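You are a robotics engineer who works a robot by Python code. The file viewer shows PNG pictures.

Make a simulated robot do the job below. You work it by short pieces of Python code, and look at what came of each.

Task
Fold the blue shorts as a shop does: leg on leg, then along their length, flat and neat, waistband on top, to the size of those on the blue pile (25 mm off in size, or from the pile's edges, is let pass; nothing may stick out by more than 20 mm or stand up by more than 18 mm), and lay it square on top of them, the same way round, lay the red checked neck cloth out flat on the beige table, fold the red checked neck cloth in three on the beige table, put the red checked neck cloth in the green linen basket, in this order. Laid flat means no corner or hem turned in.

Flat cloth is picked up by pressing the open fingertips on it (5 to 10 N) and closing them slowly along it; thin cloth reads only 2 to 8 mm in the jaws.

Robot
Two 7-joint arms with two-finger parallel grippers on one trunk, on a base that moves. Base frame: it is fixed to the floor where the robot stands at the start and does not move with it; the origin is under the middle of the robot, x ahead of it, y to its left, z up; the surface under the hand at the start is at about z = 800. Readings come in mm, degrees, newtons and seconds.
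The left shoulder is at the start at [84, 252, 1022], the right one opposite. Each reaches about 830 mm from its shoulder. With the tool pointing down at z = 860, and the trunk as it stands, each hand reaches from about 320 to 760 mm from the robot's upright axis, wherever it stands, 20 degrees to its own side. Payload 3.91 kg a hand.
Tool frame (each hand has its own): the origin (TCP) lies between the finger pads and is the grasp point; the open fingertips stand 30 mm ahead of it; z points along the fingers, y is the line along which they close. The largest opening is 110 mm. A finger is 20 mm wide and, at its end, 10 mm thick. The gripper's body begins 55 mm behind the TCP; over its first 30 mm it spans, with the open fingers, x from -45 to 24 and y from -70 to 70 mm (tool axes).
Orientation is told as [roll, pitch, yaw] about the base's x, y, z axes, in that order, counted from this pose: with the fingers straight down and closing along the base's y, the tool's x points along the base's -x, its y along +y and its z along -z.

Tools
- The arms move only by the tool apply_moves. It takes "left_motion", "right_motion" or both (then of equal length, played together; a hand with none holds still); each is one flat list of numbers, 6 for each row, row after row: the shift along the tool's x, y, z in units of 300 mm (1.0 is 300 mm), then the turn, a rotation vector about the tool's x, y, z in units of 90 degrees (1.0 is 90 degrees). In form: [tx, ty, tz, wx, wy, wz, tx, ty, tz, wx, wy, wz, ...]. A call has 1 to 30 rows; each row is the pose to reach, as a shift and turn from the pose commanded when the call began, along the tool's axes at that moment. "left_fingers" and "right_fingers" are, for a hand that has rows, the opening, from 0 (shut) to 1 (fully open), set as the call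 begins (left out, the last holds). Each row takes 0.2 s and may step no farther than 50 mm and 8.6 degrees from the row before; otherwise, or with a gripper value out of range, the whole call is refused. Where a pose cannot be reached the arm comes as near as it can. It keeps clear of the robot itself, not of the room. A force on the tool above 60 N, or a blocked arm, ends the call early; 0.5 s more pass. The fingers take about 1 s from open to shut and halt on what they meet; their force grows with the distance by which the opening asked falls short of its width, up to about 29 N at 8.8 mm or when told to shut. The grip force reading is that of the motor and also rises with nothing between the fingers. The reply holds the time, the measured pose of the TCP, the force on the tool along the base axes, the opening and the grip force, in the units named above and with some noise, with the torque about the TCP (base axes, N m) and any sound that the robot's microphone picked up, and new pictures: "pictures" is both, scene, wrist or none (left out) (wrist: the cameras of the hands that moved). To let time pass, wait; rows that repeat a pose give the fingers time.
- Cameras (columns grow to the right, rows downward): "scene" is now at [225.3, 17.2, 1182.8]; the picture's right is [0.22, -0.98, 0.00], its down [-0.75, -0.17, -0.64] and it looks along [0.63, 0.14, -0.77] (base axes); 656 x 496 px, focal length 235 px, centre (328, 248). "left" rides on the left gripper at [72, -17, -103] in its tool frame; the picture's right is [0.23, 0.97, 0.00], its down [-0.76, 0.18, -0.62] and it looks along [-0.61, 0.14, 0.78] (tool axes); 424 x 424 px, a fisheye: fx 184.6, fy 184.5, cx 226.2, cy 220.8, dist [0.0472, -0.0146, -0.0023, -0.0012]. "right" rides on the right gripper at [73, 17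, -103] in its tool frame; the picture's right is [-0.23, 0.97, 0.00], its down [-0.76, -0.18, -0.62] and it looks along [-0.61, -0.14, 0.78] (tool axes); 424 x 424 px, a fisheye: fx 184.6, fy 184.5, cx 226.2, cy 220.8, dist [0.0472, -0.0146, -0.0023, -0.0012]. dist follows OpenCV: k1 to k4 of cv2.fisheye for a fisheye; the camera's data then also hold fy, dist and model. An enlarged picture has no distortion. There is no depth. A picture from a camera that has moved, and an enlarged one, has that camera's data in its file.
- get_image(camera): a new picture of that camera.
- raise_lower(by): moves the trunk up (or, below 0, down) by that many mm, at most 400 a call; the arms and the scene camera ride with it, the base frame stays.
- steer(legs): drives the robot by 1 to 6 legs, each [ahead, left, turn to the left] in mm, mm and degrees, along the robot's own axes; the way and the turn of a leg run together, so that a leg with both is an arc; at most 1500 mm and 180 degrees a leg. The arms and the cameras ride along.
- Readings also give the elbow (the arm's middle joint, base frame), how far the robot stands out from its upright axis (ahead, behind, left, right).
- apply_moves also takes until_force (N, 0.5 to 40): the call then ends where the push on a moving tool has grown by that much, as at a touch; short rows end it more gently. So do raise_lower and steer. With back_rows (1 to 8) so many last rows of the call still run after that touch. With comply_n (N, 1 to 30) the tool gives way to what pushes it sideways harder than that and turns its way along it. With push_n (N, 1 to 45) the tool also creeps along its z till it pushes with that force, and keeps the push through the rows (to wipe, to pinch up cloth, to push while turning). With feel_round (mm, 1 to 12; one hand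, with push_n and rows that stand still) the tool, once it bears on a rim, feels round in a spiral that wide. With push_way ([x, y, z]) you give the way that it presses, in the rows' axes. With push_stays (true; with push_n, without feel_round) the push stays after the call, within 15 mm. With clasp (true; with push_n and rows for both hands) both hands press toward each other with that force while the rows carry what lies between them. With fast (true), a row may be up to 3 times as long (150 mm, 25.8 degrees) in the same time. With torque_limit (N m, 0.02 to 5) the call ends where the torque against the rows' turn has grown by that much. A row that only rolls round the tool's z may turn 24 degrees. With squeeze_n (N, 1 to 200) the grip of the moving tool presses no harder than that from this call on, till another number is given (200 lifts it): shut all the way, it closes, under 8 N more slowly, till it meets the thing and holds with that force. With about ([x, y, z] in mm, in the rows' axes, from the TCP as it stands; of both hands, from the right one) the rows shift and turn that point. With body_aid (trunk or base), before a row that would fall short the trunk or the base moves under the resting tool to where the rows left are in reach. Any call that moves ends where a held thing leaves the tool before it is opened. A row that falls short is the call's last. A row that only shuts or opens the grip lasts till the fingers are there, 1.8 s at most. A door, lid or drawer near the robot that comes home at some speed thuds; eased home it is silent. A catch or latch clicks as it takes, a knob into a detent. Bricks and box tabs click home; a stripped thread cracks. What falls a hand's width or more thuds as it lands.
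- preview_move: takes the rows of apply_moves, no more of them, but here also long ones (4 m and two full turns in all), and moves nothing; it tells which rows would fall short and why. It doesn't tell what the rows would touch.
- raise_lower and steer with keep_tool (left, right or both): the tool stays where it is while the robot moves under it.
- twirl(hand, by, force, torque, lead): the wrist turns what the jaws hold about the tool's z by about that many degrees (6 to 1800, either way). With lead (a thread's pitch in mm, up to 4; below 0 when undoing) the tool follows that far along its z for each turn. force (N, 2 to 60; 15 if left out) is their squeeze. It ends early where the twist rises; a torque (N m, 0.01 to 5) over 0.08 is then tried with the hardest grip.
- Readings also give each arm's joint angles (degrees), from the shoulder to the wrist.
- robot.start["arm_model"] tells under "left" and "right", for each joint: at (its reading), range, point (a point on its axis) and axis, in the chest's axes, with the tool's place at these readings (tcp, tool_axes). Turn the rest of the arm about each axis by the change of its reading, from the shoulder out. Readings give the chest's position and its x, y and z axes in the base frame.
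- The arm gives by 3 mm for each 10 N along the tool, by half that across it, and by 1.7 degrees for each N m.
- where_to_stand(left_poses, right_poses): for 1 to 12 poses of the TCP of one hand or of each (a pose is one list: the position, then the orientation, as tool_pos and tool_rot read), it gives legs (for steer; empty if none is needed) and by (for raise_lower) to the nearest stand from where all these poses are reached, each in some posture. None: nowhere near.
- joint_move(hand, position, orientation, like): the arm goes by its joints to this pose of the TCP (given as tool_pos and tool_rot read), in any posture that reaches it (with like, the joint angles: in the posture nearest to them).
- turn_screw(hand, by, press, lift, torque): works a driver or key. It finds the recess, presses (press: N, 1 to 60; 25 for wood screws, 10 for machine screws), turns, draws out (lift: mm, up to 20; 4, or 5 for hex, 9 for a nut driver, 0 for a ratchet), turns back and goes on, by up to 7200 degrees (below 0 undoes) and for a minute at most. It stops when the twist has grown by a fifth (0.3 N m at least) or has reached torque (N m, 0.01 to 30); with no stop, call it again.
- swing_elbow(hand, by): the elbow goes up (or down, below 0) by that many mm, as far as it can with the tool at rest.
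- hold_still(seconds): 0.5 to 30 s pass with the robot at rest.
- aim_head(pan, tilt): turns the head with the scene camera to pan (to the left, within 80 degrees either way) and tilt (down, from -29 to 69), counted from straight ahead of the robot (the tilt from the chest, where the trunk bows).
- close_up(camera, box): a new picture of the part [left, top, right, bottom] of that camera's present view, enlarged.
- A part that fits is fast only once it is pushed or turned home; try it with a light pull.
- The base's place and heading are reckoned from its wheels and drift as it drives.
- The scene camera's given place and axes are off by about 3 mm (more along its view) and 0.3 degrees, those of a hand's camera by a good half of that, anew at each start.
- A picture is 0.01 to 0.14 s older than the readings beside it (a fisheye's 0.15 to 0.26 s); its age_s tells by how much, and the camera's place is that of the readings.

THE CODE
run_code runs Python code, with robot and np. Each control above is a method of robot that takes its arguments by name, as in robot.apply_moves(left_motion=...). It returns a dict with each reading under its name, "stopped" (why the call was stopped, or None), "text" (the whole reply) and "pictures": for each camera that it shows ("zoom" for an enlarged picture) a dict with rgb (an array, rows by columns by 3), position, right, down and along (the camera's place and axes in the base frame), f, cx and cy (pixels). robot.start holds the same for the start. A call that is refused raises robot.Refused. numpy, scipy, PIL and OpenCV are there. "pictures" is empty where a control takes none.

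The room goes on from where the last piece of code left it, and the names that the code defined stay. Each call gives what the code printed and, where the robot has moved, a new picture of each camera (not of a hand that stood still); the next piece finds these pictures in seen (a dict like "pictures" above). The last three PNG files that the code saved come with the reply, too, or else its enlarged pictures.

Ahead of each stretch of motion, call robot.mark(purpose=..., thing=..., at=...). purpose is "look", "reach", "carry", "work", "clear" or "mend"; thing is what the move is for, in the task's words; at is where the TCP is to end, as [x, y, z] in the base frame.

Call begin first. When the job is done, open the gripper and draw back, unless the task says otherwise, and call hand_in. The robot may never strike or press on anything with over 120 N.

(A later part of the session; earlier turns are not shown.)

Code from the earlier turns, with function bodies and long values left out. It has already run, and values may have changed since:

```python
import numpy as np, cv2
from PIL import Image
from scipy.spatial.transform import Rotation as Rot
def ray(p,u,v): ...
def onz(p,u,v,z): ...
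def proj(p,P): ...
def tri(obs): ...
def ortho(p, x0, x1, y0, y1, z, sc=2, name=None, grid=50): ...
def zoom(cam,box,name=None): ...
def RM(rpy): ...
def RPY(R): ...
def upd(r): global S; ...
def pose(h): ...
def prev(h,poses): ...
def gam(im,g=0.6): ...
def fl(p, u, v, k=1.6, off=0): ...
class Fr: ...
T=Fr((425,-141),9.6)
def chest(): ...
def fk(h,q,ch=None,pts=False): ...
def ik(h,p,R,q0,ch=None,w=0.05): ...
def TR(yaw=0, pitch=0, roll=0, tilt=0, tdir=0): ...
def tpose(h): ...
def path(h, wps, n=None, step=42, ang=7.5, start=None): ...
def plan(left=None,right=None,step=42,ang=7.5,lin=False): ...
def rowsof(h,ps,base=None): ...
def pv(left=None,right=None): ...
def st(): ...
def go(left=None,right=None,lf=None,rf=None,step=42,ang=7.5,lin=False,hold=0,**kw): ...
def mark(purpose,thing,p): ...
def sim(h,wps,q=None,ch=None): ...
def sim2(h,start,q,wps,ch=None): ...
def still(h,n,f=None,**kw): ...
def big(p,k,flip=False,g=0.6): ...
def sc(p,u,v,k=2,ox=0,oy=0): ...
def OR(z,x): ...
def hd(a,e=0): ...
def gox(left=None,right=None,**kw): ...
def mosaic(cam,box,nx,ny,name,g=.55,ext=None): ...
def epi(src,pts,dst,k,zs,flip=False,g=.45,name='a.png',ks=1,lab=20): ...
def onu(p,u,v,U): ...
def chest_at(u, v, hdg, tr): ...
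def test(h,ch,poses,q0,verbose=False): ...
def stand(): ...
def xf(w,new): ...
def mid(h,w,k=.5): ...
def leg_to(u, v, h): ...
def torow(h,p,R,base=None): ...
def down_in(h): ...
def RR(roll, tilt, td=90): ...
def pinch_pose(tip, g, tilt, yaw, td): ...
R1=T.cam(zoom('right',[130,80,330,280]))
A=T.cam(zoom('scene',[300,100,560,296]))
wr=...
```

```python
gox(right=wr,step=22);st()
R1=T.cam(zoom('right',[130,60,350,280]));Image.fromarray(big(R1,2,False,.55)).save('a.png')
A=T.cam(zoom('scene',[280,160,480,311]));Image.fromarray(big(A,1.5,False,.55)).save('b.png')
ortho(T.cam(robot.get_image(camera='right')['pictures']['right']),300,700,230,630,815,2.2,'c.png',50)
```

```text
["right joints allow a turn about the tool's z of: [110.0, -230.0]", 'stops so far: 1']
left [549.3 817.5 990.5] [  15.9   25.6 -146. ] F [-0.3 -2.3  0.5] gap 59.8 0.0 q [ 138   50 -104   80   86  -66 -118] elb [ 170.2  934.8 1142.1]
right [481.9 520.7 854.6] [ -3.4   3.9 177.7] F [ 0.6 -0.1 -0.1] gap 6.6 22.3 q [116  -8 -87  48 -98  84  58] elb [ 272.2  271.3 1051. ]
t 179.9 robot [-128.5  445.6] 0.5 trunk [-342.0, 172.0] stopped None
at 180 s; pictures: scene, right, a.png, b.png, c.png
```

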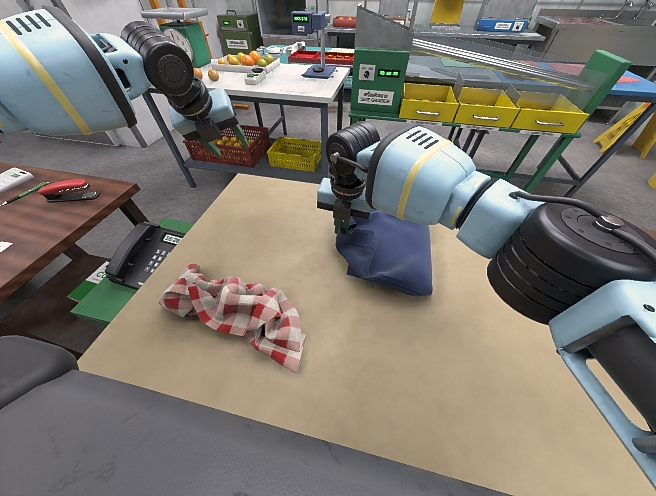

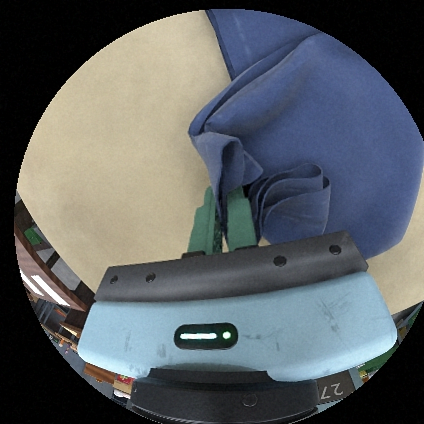

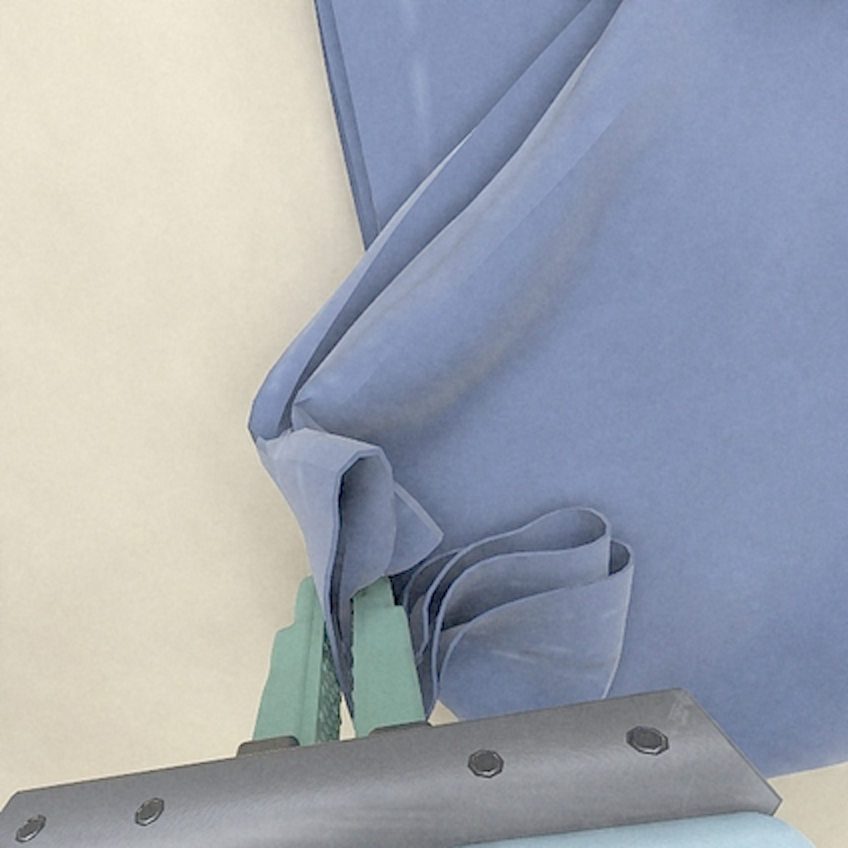

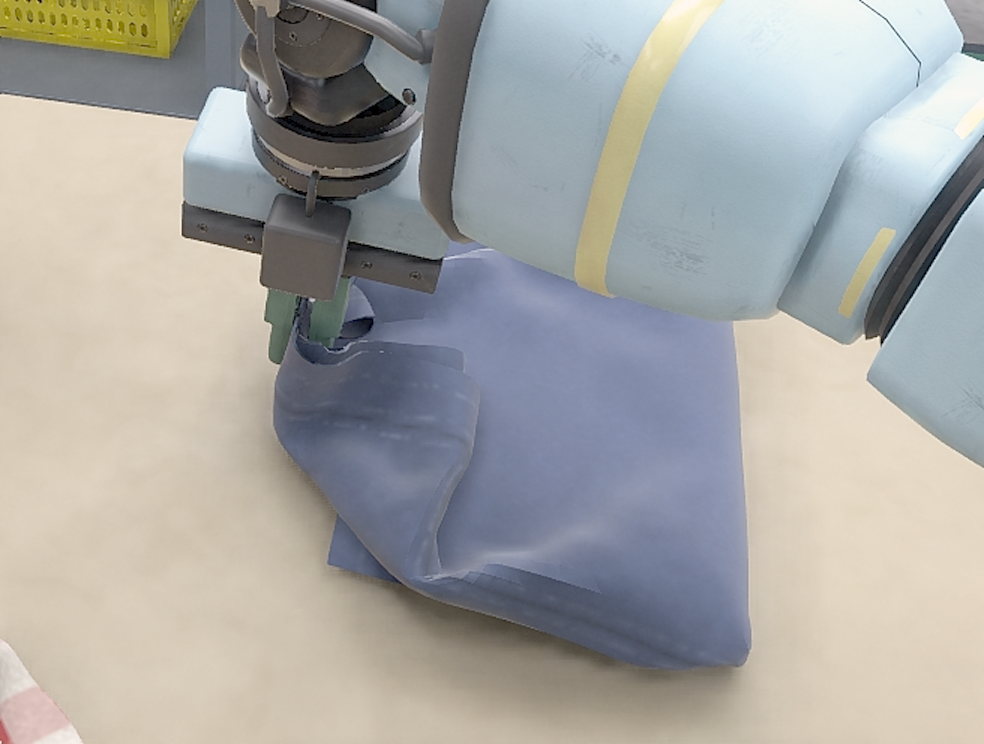

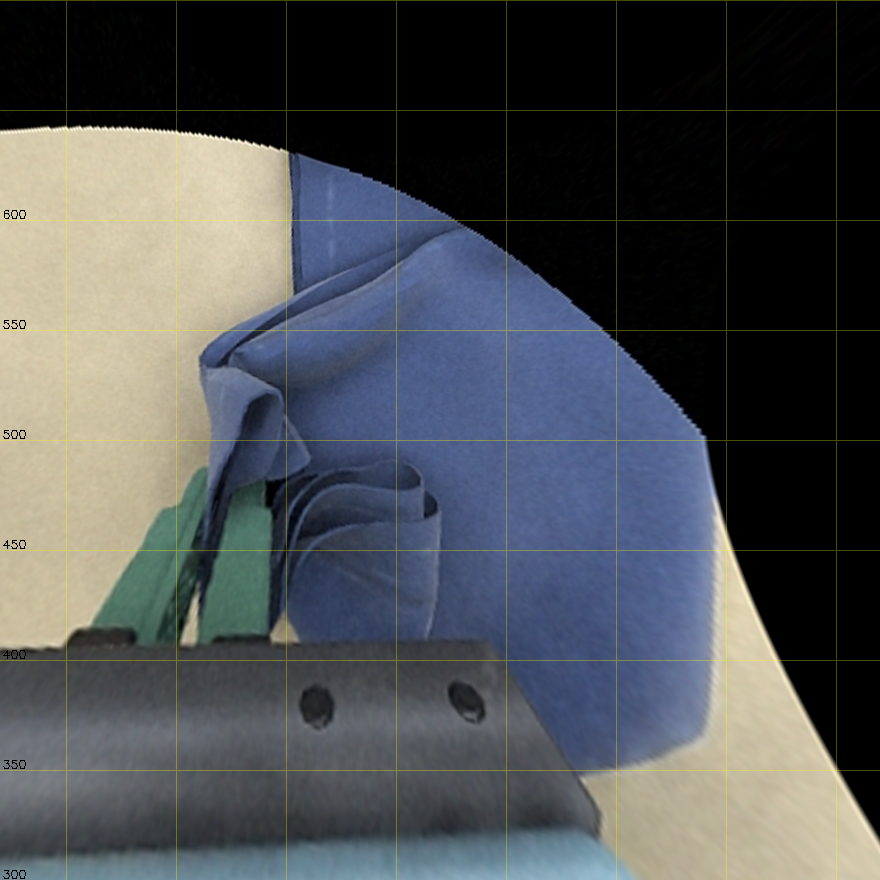

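```python
gox(right=[([482,536,843],TR(-180,tilt=8,tdir=50))],step=10)
mark('clear','blue shorts',[470,560,920])
gox(right=[([481,572,846],TR(-180,tilt=16,tdir=60))],rf=70,step=10,hold=1)
gox(right=[([478,580,875],TR(-180,tilt=20,tdir=60)),([465,540,930],TR(-180,tilt=18,tdir=55))],step=25);st()
A=T.cam(zoom('scene',[280,160,480,311]));Image.fromarray(big(A,1.5,False,.55)).save('b.png')
R1=T.cam(robot.get_image(camera='right')['pictures']['right']);ortho(R1,300,700,230,630,815,2.2,'c.png',50)
```

```text
["right joints allow a turn about the tool's z of: [120.0, -220.0]", 'stops so far: 1']
["right joints allow a turn about the tool's z of: [110.0, -230.0]", 'stops so far: 1']
["right joints allow a turn about the tool's z of: [110.0, -230.0]", 'stops so far: 1']
left [549.3 817.9 990.3] [  15.9   25.6 -146. ] F [ 0.  -2.1  0.5] gap 59.8 0.3 q [ 138   50 -104   80   86  -66 -118] elb [ 169.4  934.9 1142.2]
right [464.3 540.3 930.1] [-15.   10.1 178.4] F [-0.2  0.3 -1.1] gap 70.3 0.2 q [120   0 -82  67 -98  79  67] elb [ 281.4  224.3 1076. ]
t 183.3 robot [-128.5  445.6] 0.5 trunk [-342.0, 172.0] stopped None
at 183 s; pictures: scene, right, b.png, c.png
```

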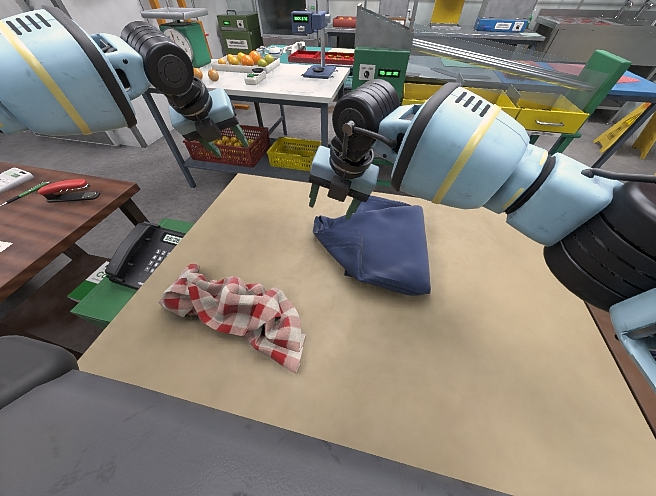

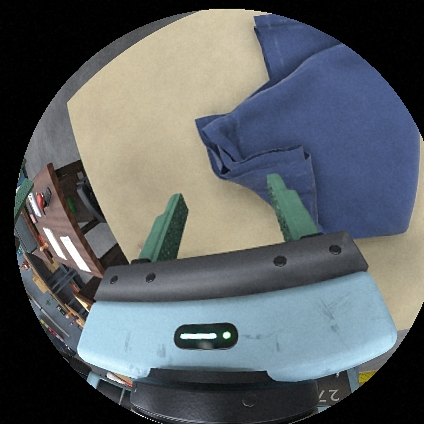

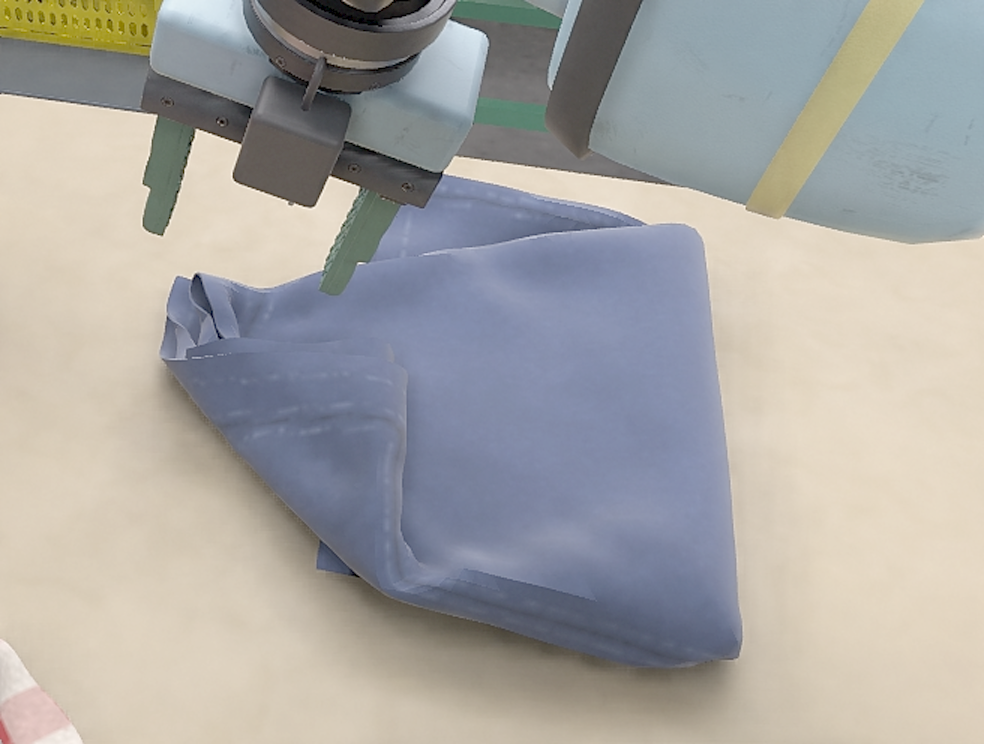

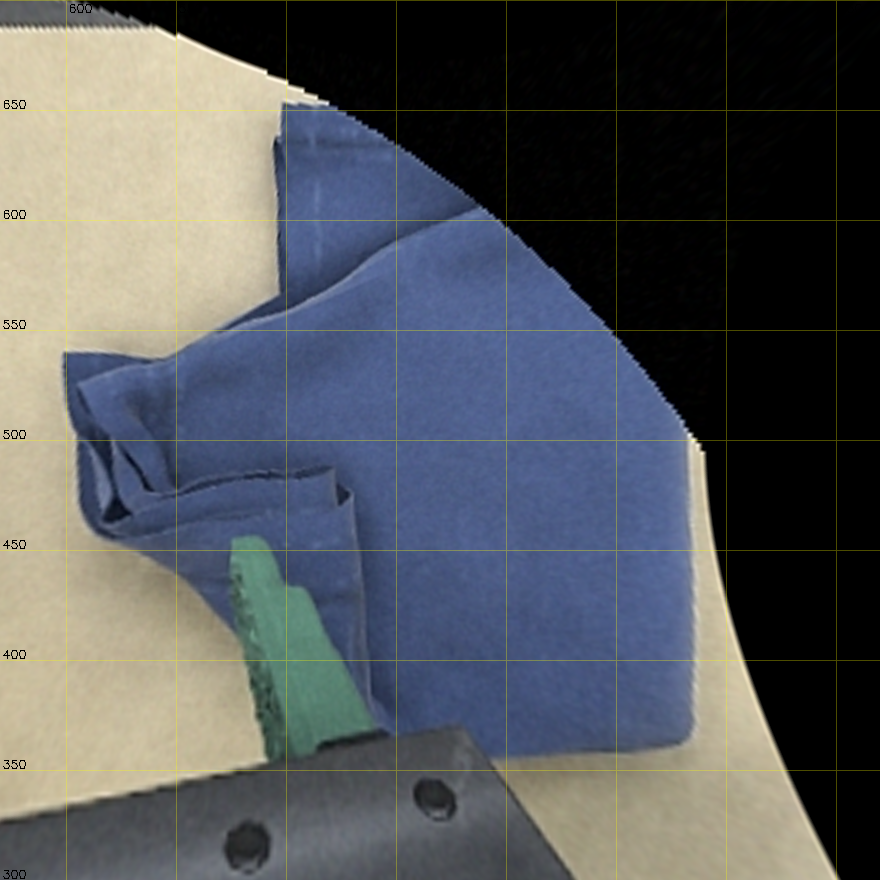

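```python
Rs=TR(-170,tilt=20,tdir=100)
w1=[([495,450,900],Rs),([502,432,849],Rs)]
w2=[([470,470,848],Rs),([420,520,850],Rs),([385,560,850],Rs),([358,590,846],Rs)]
mark('work','blue shorts',w2[-1][0])
if 'every' in pv(right=w1+w2):
    go(right=w1,rf=16,step=25);go(right=w2,step=16);st()
    A=T.cam(zoom('scene',[260,160,480,326]));Image.fromarray(big(A,1.5,False,.55)).save('b.png')
    R1=T.cam(robot.get_image(camera='right')['pictures']['right']);ortho(R1,300,700,230,680,815,2.2,'c.png',50)
```

```text
["right joints allow a turn about the tool's z of: [140.0, -200.0]", 'stops so far: 1']
["right joints allow a turn about the tool's z of: [120.0, -230.0]", 'stops so far: 1']
left [549.3 817.5 990.5] [  15.9   25.6 -146. ] F [ 0.2 -2.4  0.6] gap 59.8 0.0 q [ 138   50 -104   80   86  -66 -118] elb [ 170.1  934.9 1142. ]
right [357.  589.8 845.6] [ -20.1    0.  -170. ] F [0.3 0.5 0.2] gap 15.7 0.0 q [109  -1 -83  77 -96  75  67] elb [ 273.7  231.6 1010.1]
t 188.5 robot [-128.5  445.6] 0.5 trunk [-342.0, 172.0] stopped None
at 189 s; pictures: scene, right, b.png, c.png
```

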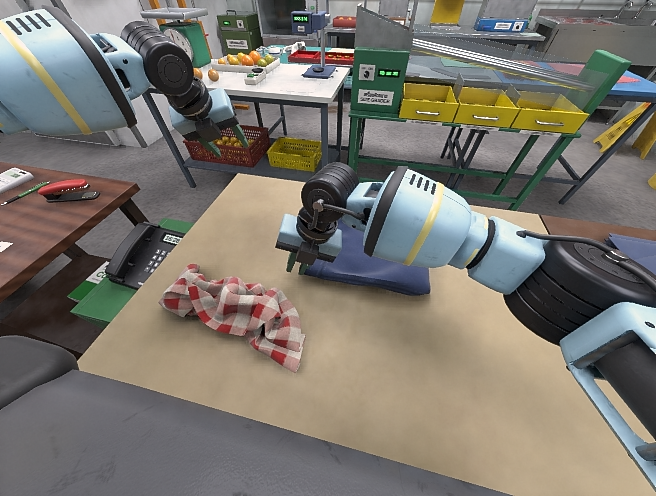

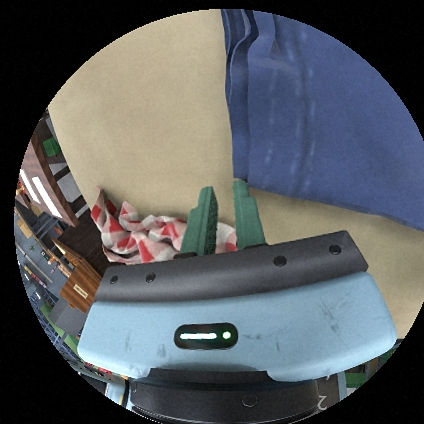

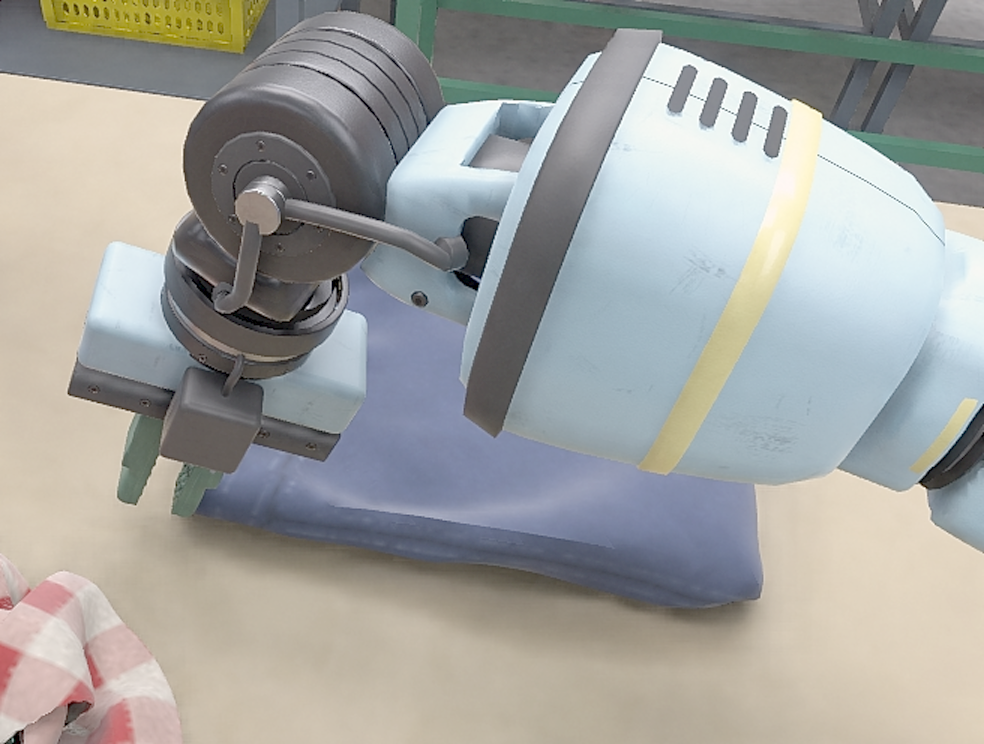

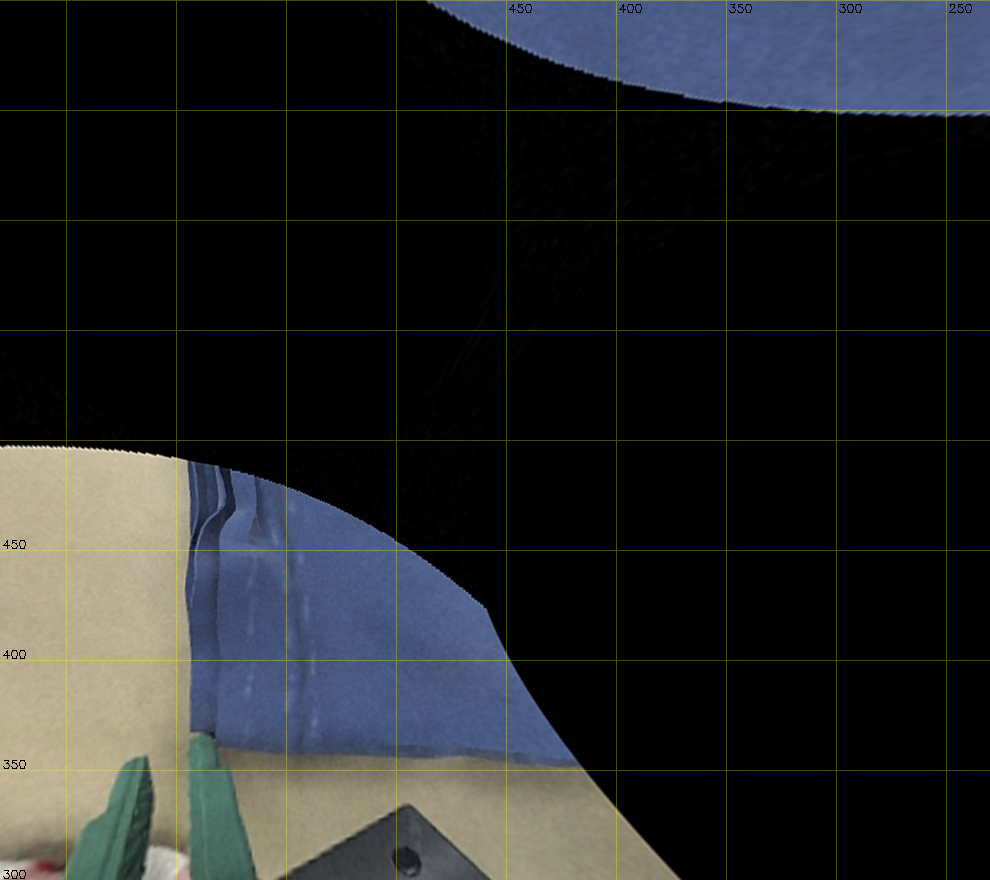

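```python
wr=[([357,590,890],Rs),([390,420,950],TR(-175,tilt=15,tdir=95)),([420,220,950],TR(-180,tilt=12,tdir=90))]
mark('reach','blue shorts',[400,320,850])
gox(right=wr,rf=70,step=42);st()
A=T.cam(zoom('scene',[290,180,460,309]));Image.fromarray(big(A,1.8,False,.55)).save('b.png')
R1=T.cam(zoom('right',[20,60,220,260]));Image.fromarray(big(R1,2,False,.55)).save('a.png')
ortho(A,300,700,250,650,815,2.2,'c.png',50)
```

```text
["right joints allow a turn about the tool's z of: [120.0, -220.0]", 'stops so far: 1']
left [549.3 817.7 990.5] [  15.9   25.6 -146. ] F [-0.  -2.4  0.2] gap 59.8 0.0 q [ 138   50 -104   80   86  -65 -118] elb [ 169.3  935.  1141.9]
right [420.6 219.9 950.8] [ -11.8    0.1 -179.9] F [-0.2  0.4  0.2] gap 69.6 0.1 q [116  46 -73  95 -85  94  50] elb [ 201.7  -25.1 1066. ]
t 191.6 robot [-128.5  445.5] 0.5 trunk [-342.0, 172.0] stopped None
at 192 s; pictures: scene, right, b.png, a.png, c.png
```

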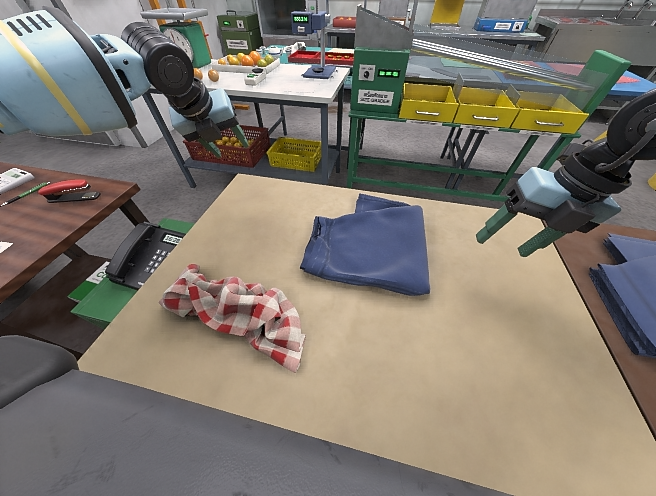

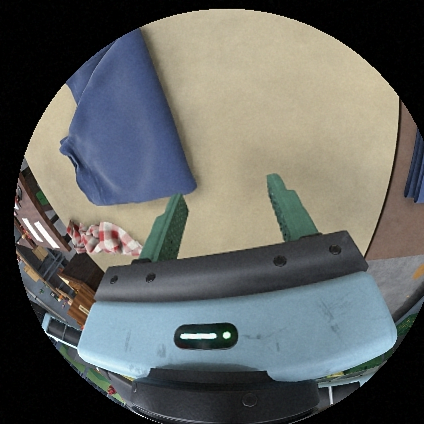

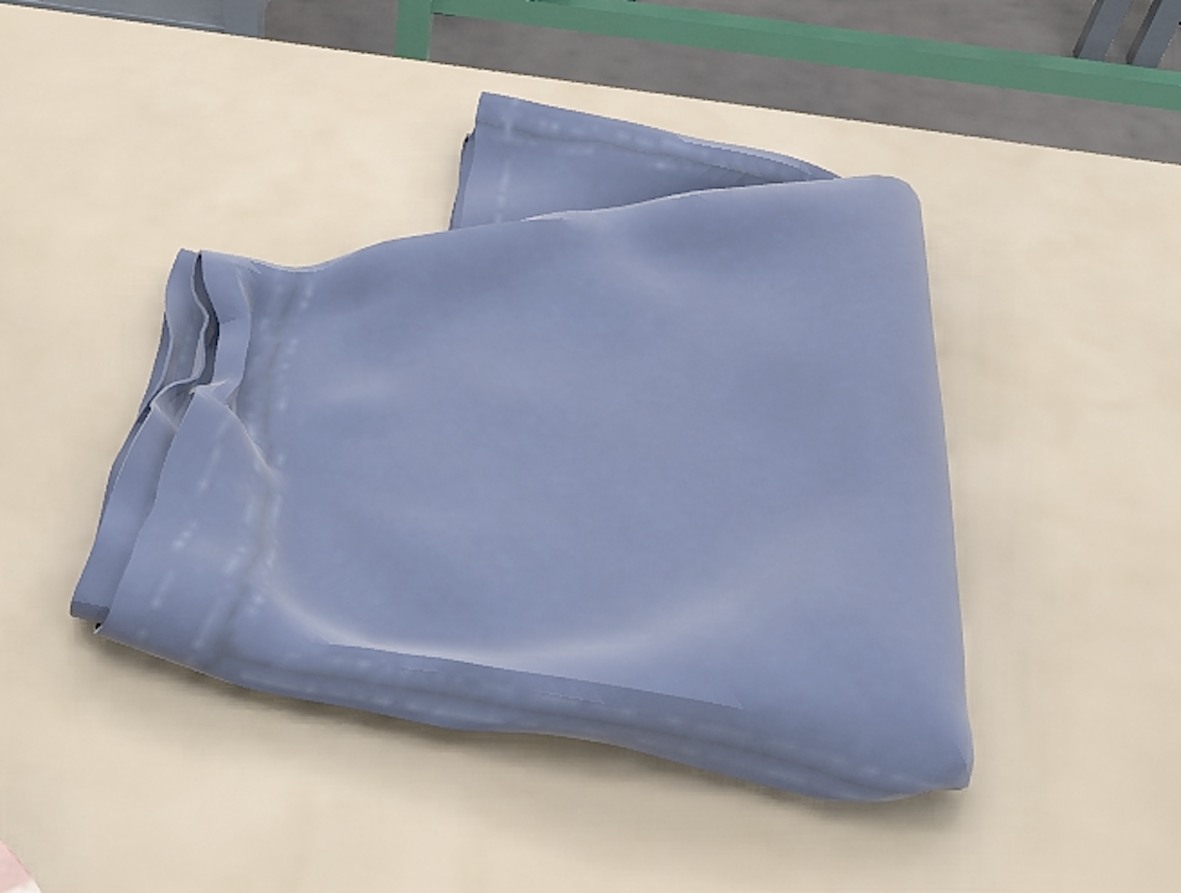

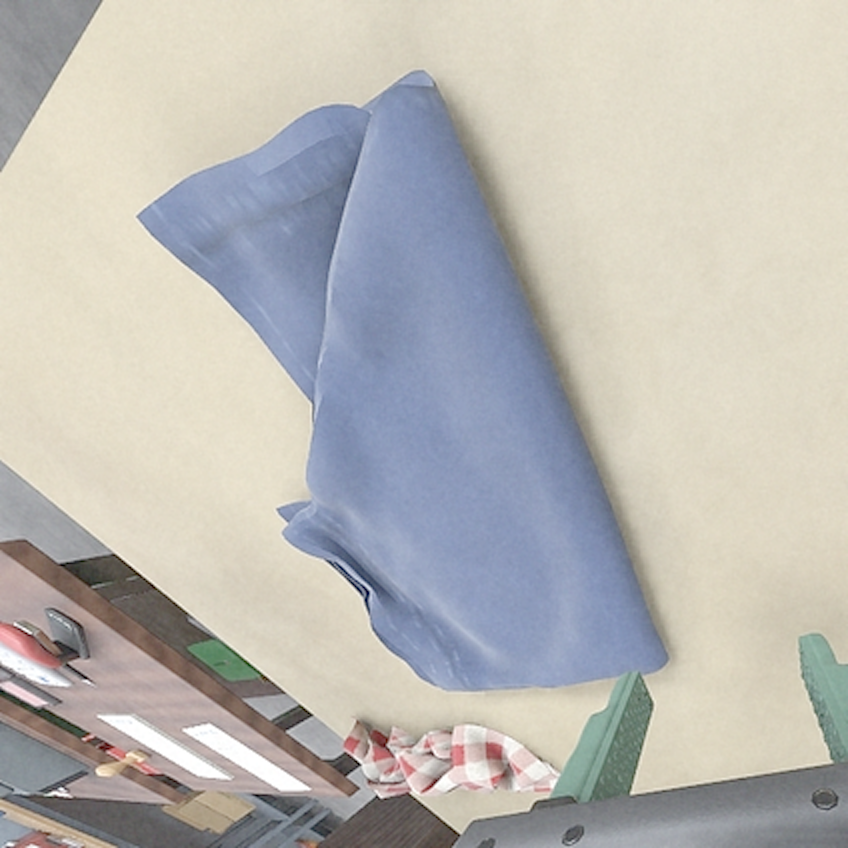

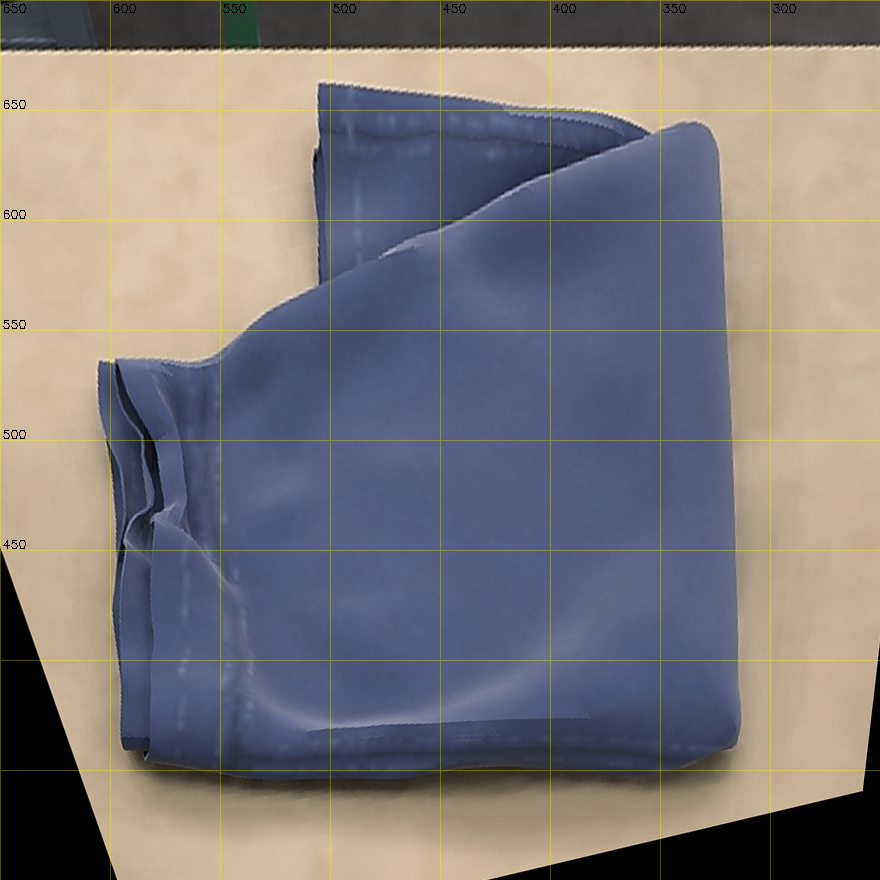

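```python
Rs=TR(-90)
w=[([520,680,930],TR(-115,tilt=10)),([487,566,880],Rs)]
mark('work','blue shorts',[487,583,838])
gox(w,lf=14,step=40);st()
L1=T.cam(zoom('left',[150,90,310,250]));Image.fromarray(big(L1,2,False,.55)).save('a.png')
ortho(L1,400,570,510,640,808,5,'c.png',25)
```

```text
["left joints allow a turn about the tool's z of: [130.0, -220.0]", 'stops so far: 1']
left [486.2 565.8 880.2] [  0.    0.2 -89.9] F [-0.1 -0.7  0.1] gap 14.3 0.0 q [ 129   18 -105   70  101  -81  -40] elb [ 266.5  777.3 1114.1]
right [420.5 220.2 951.3] [ -11.7    0.1 -179.9] F [0.  0.  0.1] gap 69.6 0.0 q [117  46 -74  95 -84  94  50] elb [ 201.6  -25.1 1070. ]
t 193.8 robot [-128.5  445.6] 0.5 trunk [-342.0, 172.0] stopped None
at 194 s; pictures: scene, left, a.png, c.png
```

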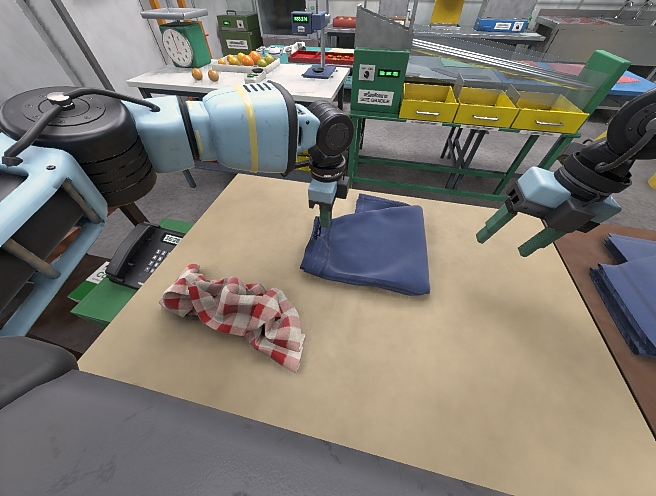

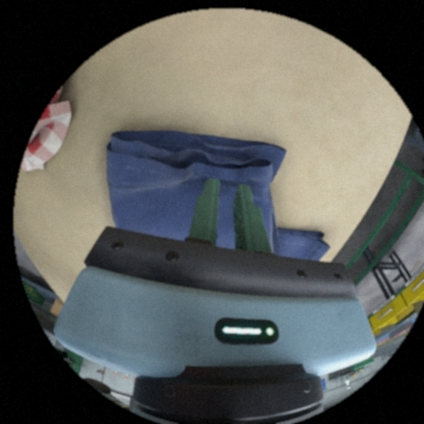

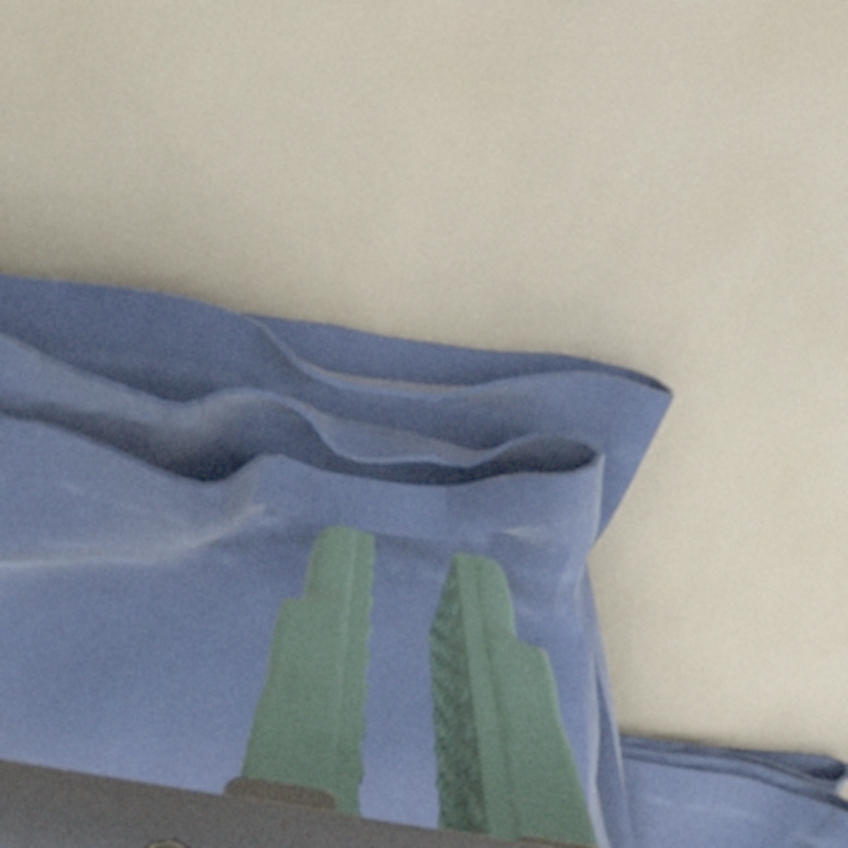

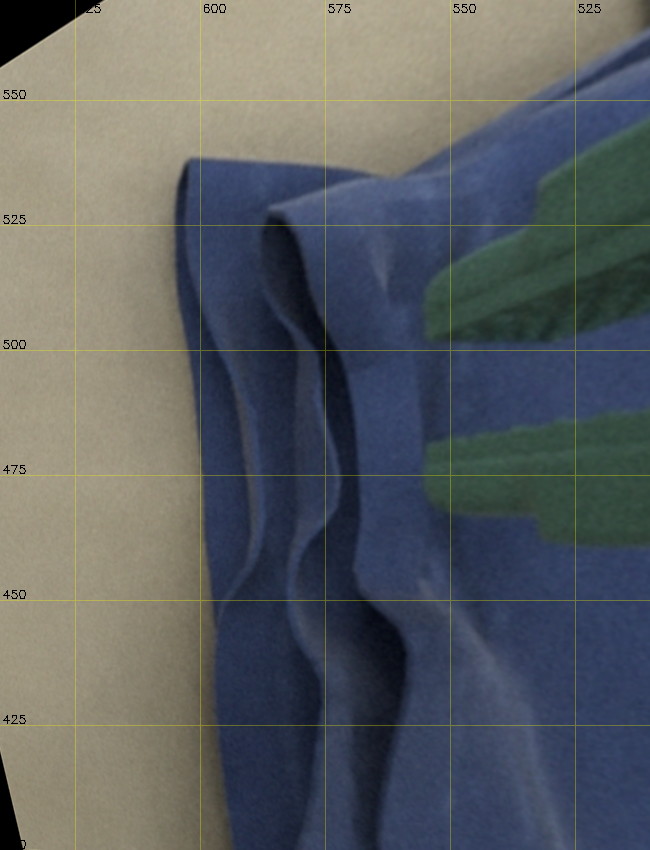

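```python
go([([480,564,858],Rs),([478,580,842],Rs)],step=12)
go([([478,583,825],Rs)],step=6,until_force=5)
still('left',5,push_n=20);st()
go([([478,583,870],Rs),([487,566,885],Rs)],step=25)
L1=T.cam(zoom('left',[150,90,310,250]));Image.fromarray(big(L1,2,False,.55)).save('a.png')
A=T.cam(zoom('scene',[290,200,380,290]));Image.fromarray(big(A,1.3,False,.55)).save('b.png')
```

```text
["left joints allow a turn about the tool's z of: [130.0, -220.0]", 'stops so far: 1']
["left joints allow a turn about the tool's z of: [130.0, -220.0]", 'stops so far: 1', "stopped in row 3 (left hand): the force on the tool changed by as much as was asked; the commanded pose now lies on the row's line, as far along as the tool got"]
["left joints allow a turn about the tool's z of: [130.0, -210.0]", 'stops so far: 1']
left [478.2 579.9 837. ] [  0.2  -0.3 -90. ] F [-2.7  0.3 21.3] gap 14.3 0.1 q [ 125   21 -107   73   98  -76  -40] elb [ 263.7  792.1 1093.1]
right [419.  219.8 951.8] [ -11.7    0.2 -179.9] F [0.2 0.2 0.2] gap 69.6 0.0 q [117  46 -74  95 -84  94  50] elb [ 201.7  -25.1 1070.1]
t 197.3 robot [-128.5  445.6] 0.5 trunk [-343.0, 171.0] stopped None
["left joints allow a turn about the tool's z of: [130.0, -220.0]", 'stops so far: 1']
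at 198 s; pictures: scene, a.png, b.png
```

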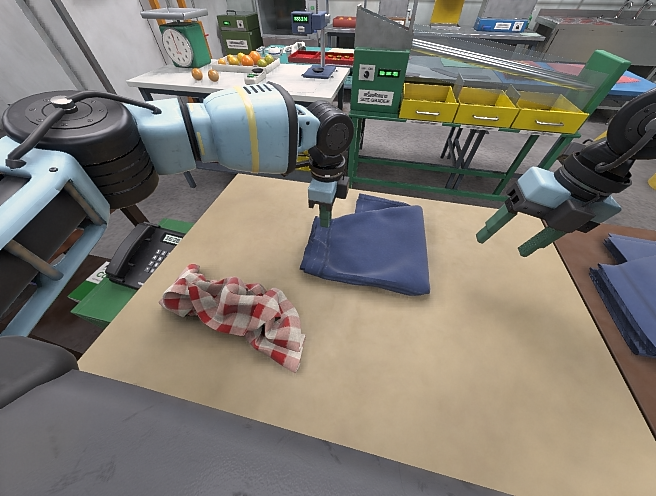

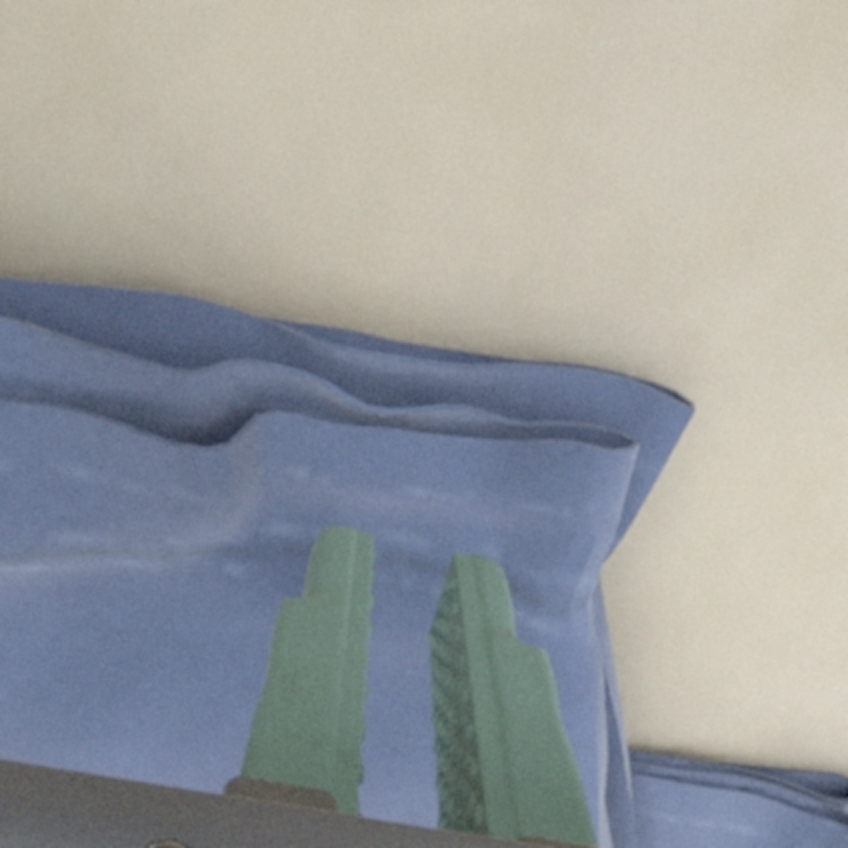

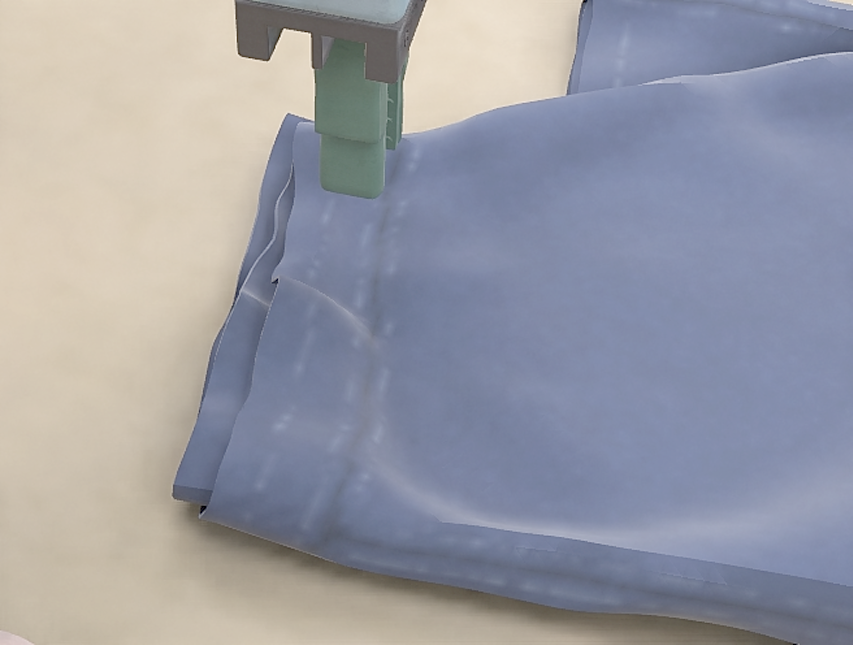

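```python
def PR(yaw,side,fw):
    # closing along v, leaning by side toward +v and by fw toward +u
    return Rot.from_euler('x',side,degrees=True).as_matrix()@Rot.from_euler('y',-fw,degrees=True).as_matrix()@TR(yaw)
def pp(tip,g,R):
    z=R[:,2];y=R[:,1]*np.sign(R[1,1]);return np.array(tip,float)-30*z-g/2*y,R
print(PR(-180,22,10)[:,2]*10)
for new in [(-135,460,-30),(-140,440,-25),(-135,420,-30)]:
    wl=[([560,420,920],PR(-150,10,10)),pp([585,370,824],60,PR(-180,22,10)),pp([585,368,812],12,PR(-180,0,10)),([580,330,1120],PR(-180,0,15))]
    wr=[([400,280,920],PR(-90,15,5)),pp([395,365,820],60,PR(0,22,5)),pp([395,363,808],12,PR(0,0,5)),([392,330,1120],PR(0,0,10))]
    print(new,pv(xf(wl,new),xf(wr,new)))
```

```text
[ 1.7  3.7 -9.1]
(-135, 460, -30) right hand would fall short: row 2, 3, 4 (row 2: the arm would meet the robot's body; short by 11.0 mm and 32.0 degrees; no clear posture reaches the last pose from here; it does with the base 71.0 mm ahead and 71.0 to the left; with body_aid the robot looks for a place from which the rows are in reach)
(-140, 440, -25) right hand would fall short: row 2, 3, 4 (row 2: the arm would meet the robot's body; short by 10.0 mm and 28.0 degrees; no clear posture reaches the last pose from here; it does with the base 100.0 mm ahead and 0.0 to the left; with body_aid the robot looks for a place from which the rows are in reach)
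(-135, 420, -30) right hand would fall short: row 2, 3, 4 (row 2: the arm would meet the robot's body; short by 14.0 mm and 40.0 degrees; no clear posture reaches the last pose from here; it does with the base 71.0 mm ahead and 71.0 to the left; with body_aid the robot looks for a place from which the rows are in reach)
at 198 s; pictures: scene
```

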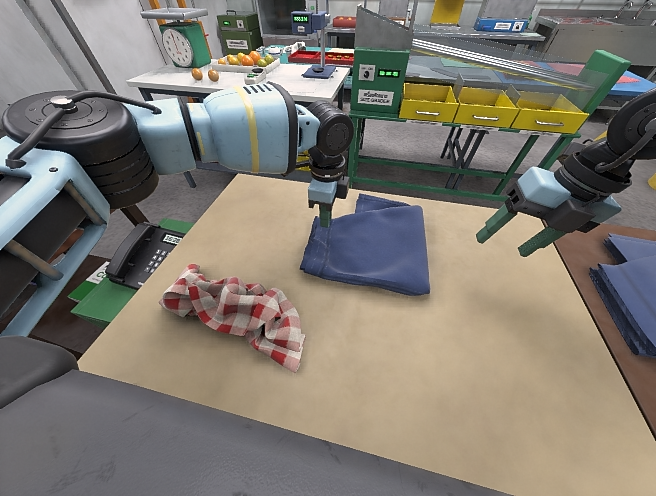

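```python
for new in [(-135,460,-30),(-140,440,-25),(-135,420,-30),(-130,400,-20)]:
  for fl_,fr_ in ((10,10),(5,15)):
    wl=[([560,420,920],PR(-150,10,fl_)),pp([590,370,824],60,PR(-180,22,fl_)),pp([590,368,812],12,PR(-180,0,fl_)),([580,330,1120],PR(-180,0,fl_+5))]
    wr=[([400,280,920],PR(-180,15,fr_)),pp([392,365,820],60,PR(-180,22,fr_)),pp([392,363,808],12,PR(-180,0,fr_)),([380,330,1120],PR(-180,0,fr_+5))]
    print(new,fl_,fr_,pv(xf(wl,new),xf(wr,new))[:260])
```

```text
(-135, 460, -30) 10 10 right hand would fall short: row 4 (row 4: the arm would meet the robot's body; short by 89.0 mm and 2.0 degrees; the last pose is in reach with the trunk moved by 150.0 mm; with body_aid the robot looks for a place from which the rows are in reach)
(-135, 460, -30) 5 15 every row is in reach
(-140, 440, -25) 10 10 every row is in reach
(-140, 440, -25) 5 15 left hand would fall short: row 2 (row 2: the arm is stretched; short by 21.0 mm and 6.0 degrees; another posture of the arm reaches the last pose; with body_aid the robot looks for a place from which the rows are in reach)
(-135, 420, -30) 10 10 right hand would fall short: row 3, 4 (row 3: the arm would meet the robot's body; short by 9.0 mm and 6.0 degrees; no clear posture reaches the last pose from here; it does with the base 71.0 mm ahead and 71.0 to the left; with body_aid the robot looks for a 
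(-135, 420, -30) 5 15 right hand would fall short: row 3, 4 (row 3: the arm would meet the robot's body; short by 4.0 mm and 3.0 degrees; the last pose is in reach with the trunk moved by 150.0 mm; with body_aid the robot looks for a place from which the rows are in reach)
(-130, 400, -20) 10 10 every row is in reach
(-130, 400, -20) 5 15 left hand would fall short: row 2 (row 2: the arm is stretched; short by 11.0 mm and 3.0 degrees; another posture of the arm reaches the last pose; with body_aid the robot looks for a place from which the rows are in reach)
at 198 s; pictures: scene
```

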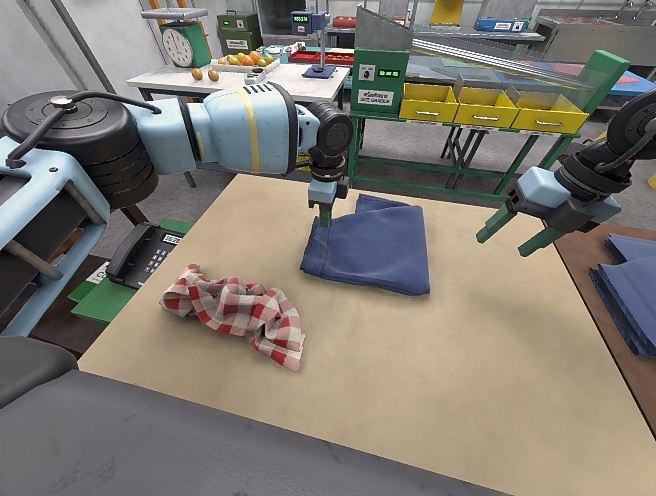

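```python
new=(-132,420,-22)
mark('reach','blue shorts',[588,345,835])
r=upd(robot.steer(legs=[leg_to(*new)]));
wl=[([540,315,905],PR(-135,10,8)),([578,322,895],PR(-180,20,12))]
wr=[([340,170,930],PR(-185,15,10)),([380,315,890],PR(-180,20,12))]
gox(wl,wr,lf=60,rf=60,step=35);st()
R1=T.cam(robot.get_image(camera='right')['pictures']['right']);L1=T.cam(robot.get_image(camera='left')['pictures']['left'])
Rz=T.cam(zoom('right',[130,90,310,270]));Lz=T.cam(zoom('left',[130,90,310,270]))
Image.fromarray(np.hstack([ortho(Lz,500,680,250,430,812,3.5,None,25),ortho(Rz,300,480,250,430,810,3.5,None,25)])).save('a.png')
Image.fromarray(np.hstack([big(Lz,1.6),big(Rz,1.6)])).save('b.png')
```

```text
["left joints allow a turn about the tool's z of: [40.0, -300.0]", "right joints allow a turn about the tool's z of: [140.0, -230.0]", 'stops so far: 1']
left [577.8 321.1 895.1] [-20.6  11.1 175.8] F [ 0.  -0.5  0.4] gap 60.2 0.1 q [ 128    3 -112   38   90  -91 -126] elb [ 337.3  488.6 1103. ]
right [379.8 314.  890. ] [-20.5  11.2 175.6] F [ 0.1 -0.1 -0.4] gap 59.8 0.1 q [111   8 -80  87 -99  75  57] elb [ 141.    17.8 1026.1]
t 203.0 robot [-130.   413.9] -22.3 trunk [-343.0, 171.0] stopped None
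at 203 s; pictures: scene, right, left, a.png, b.png
```

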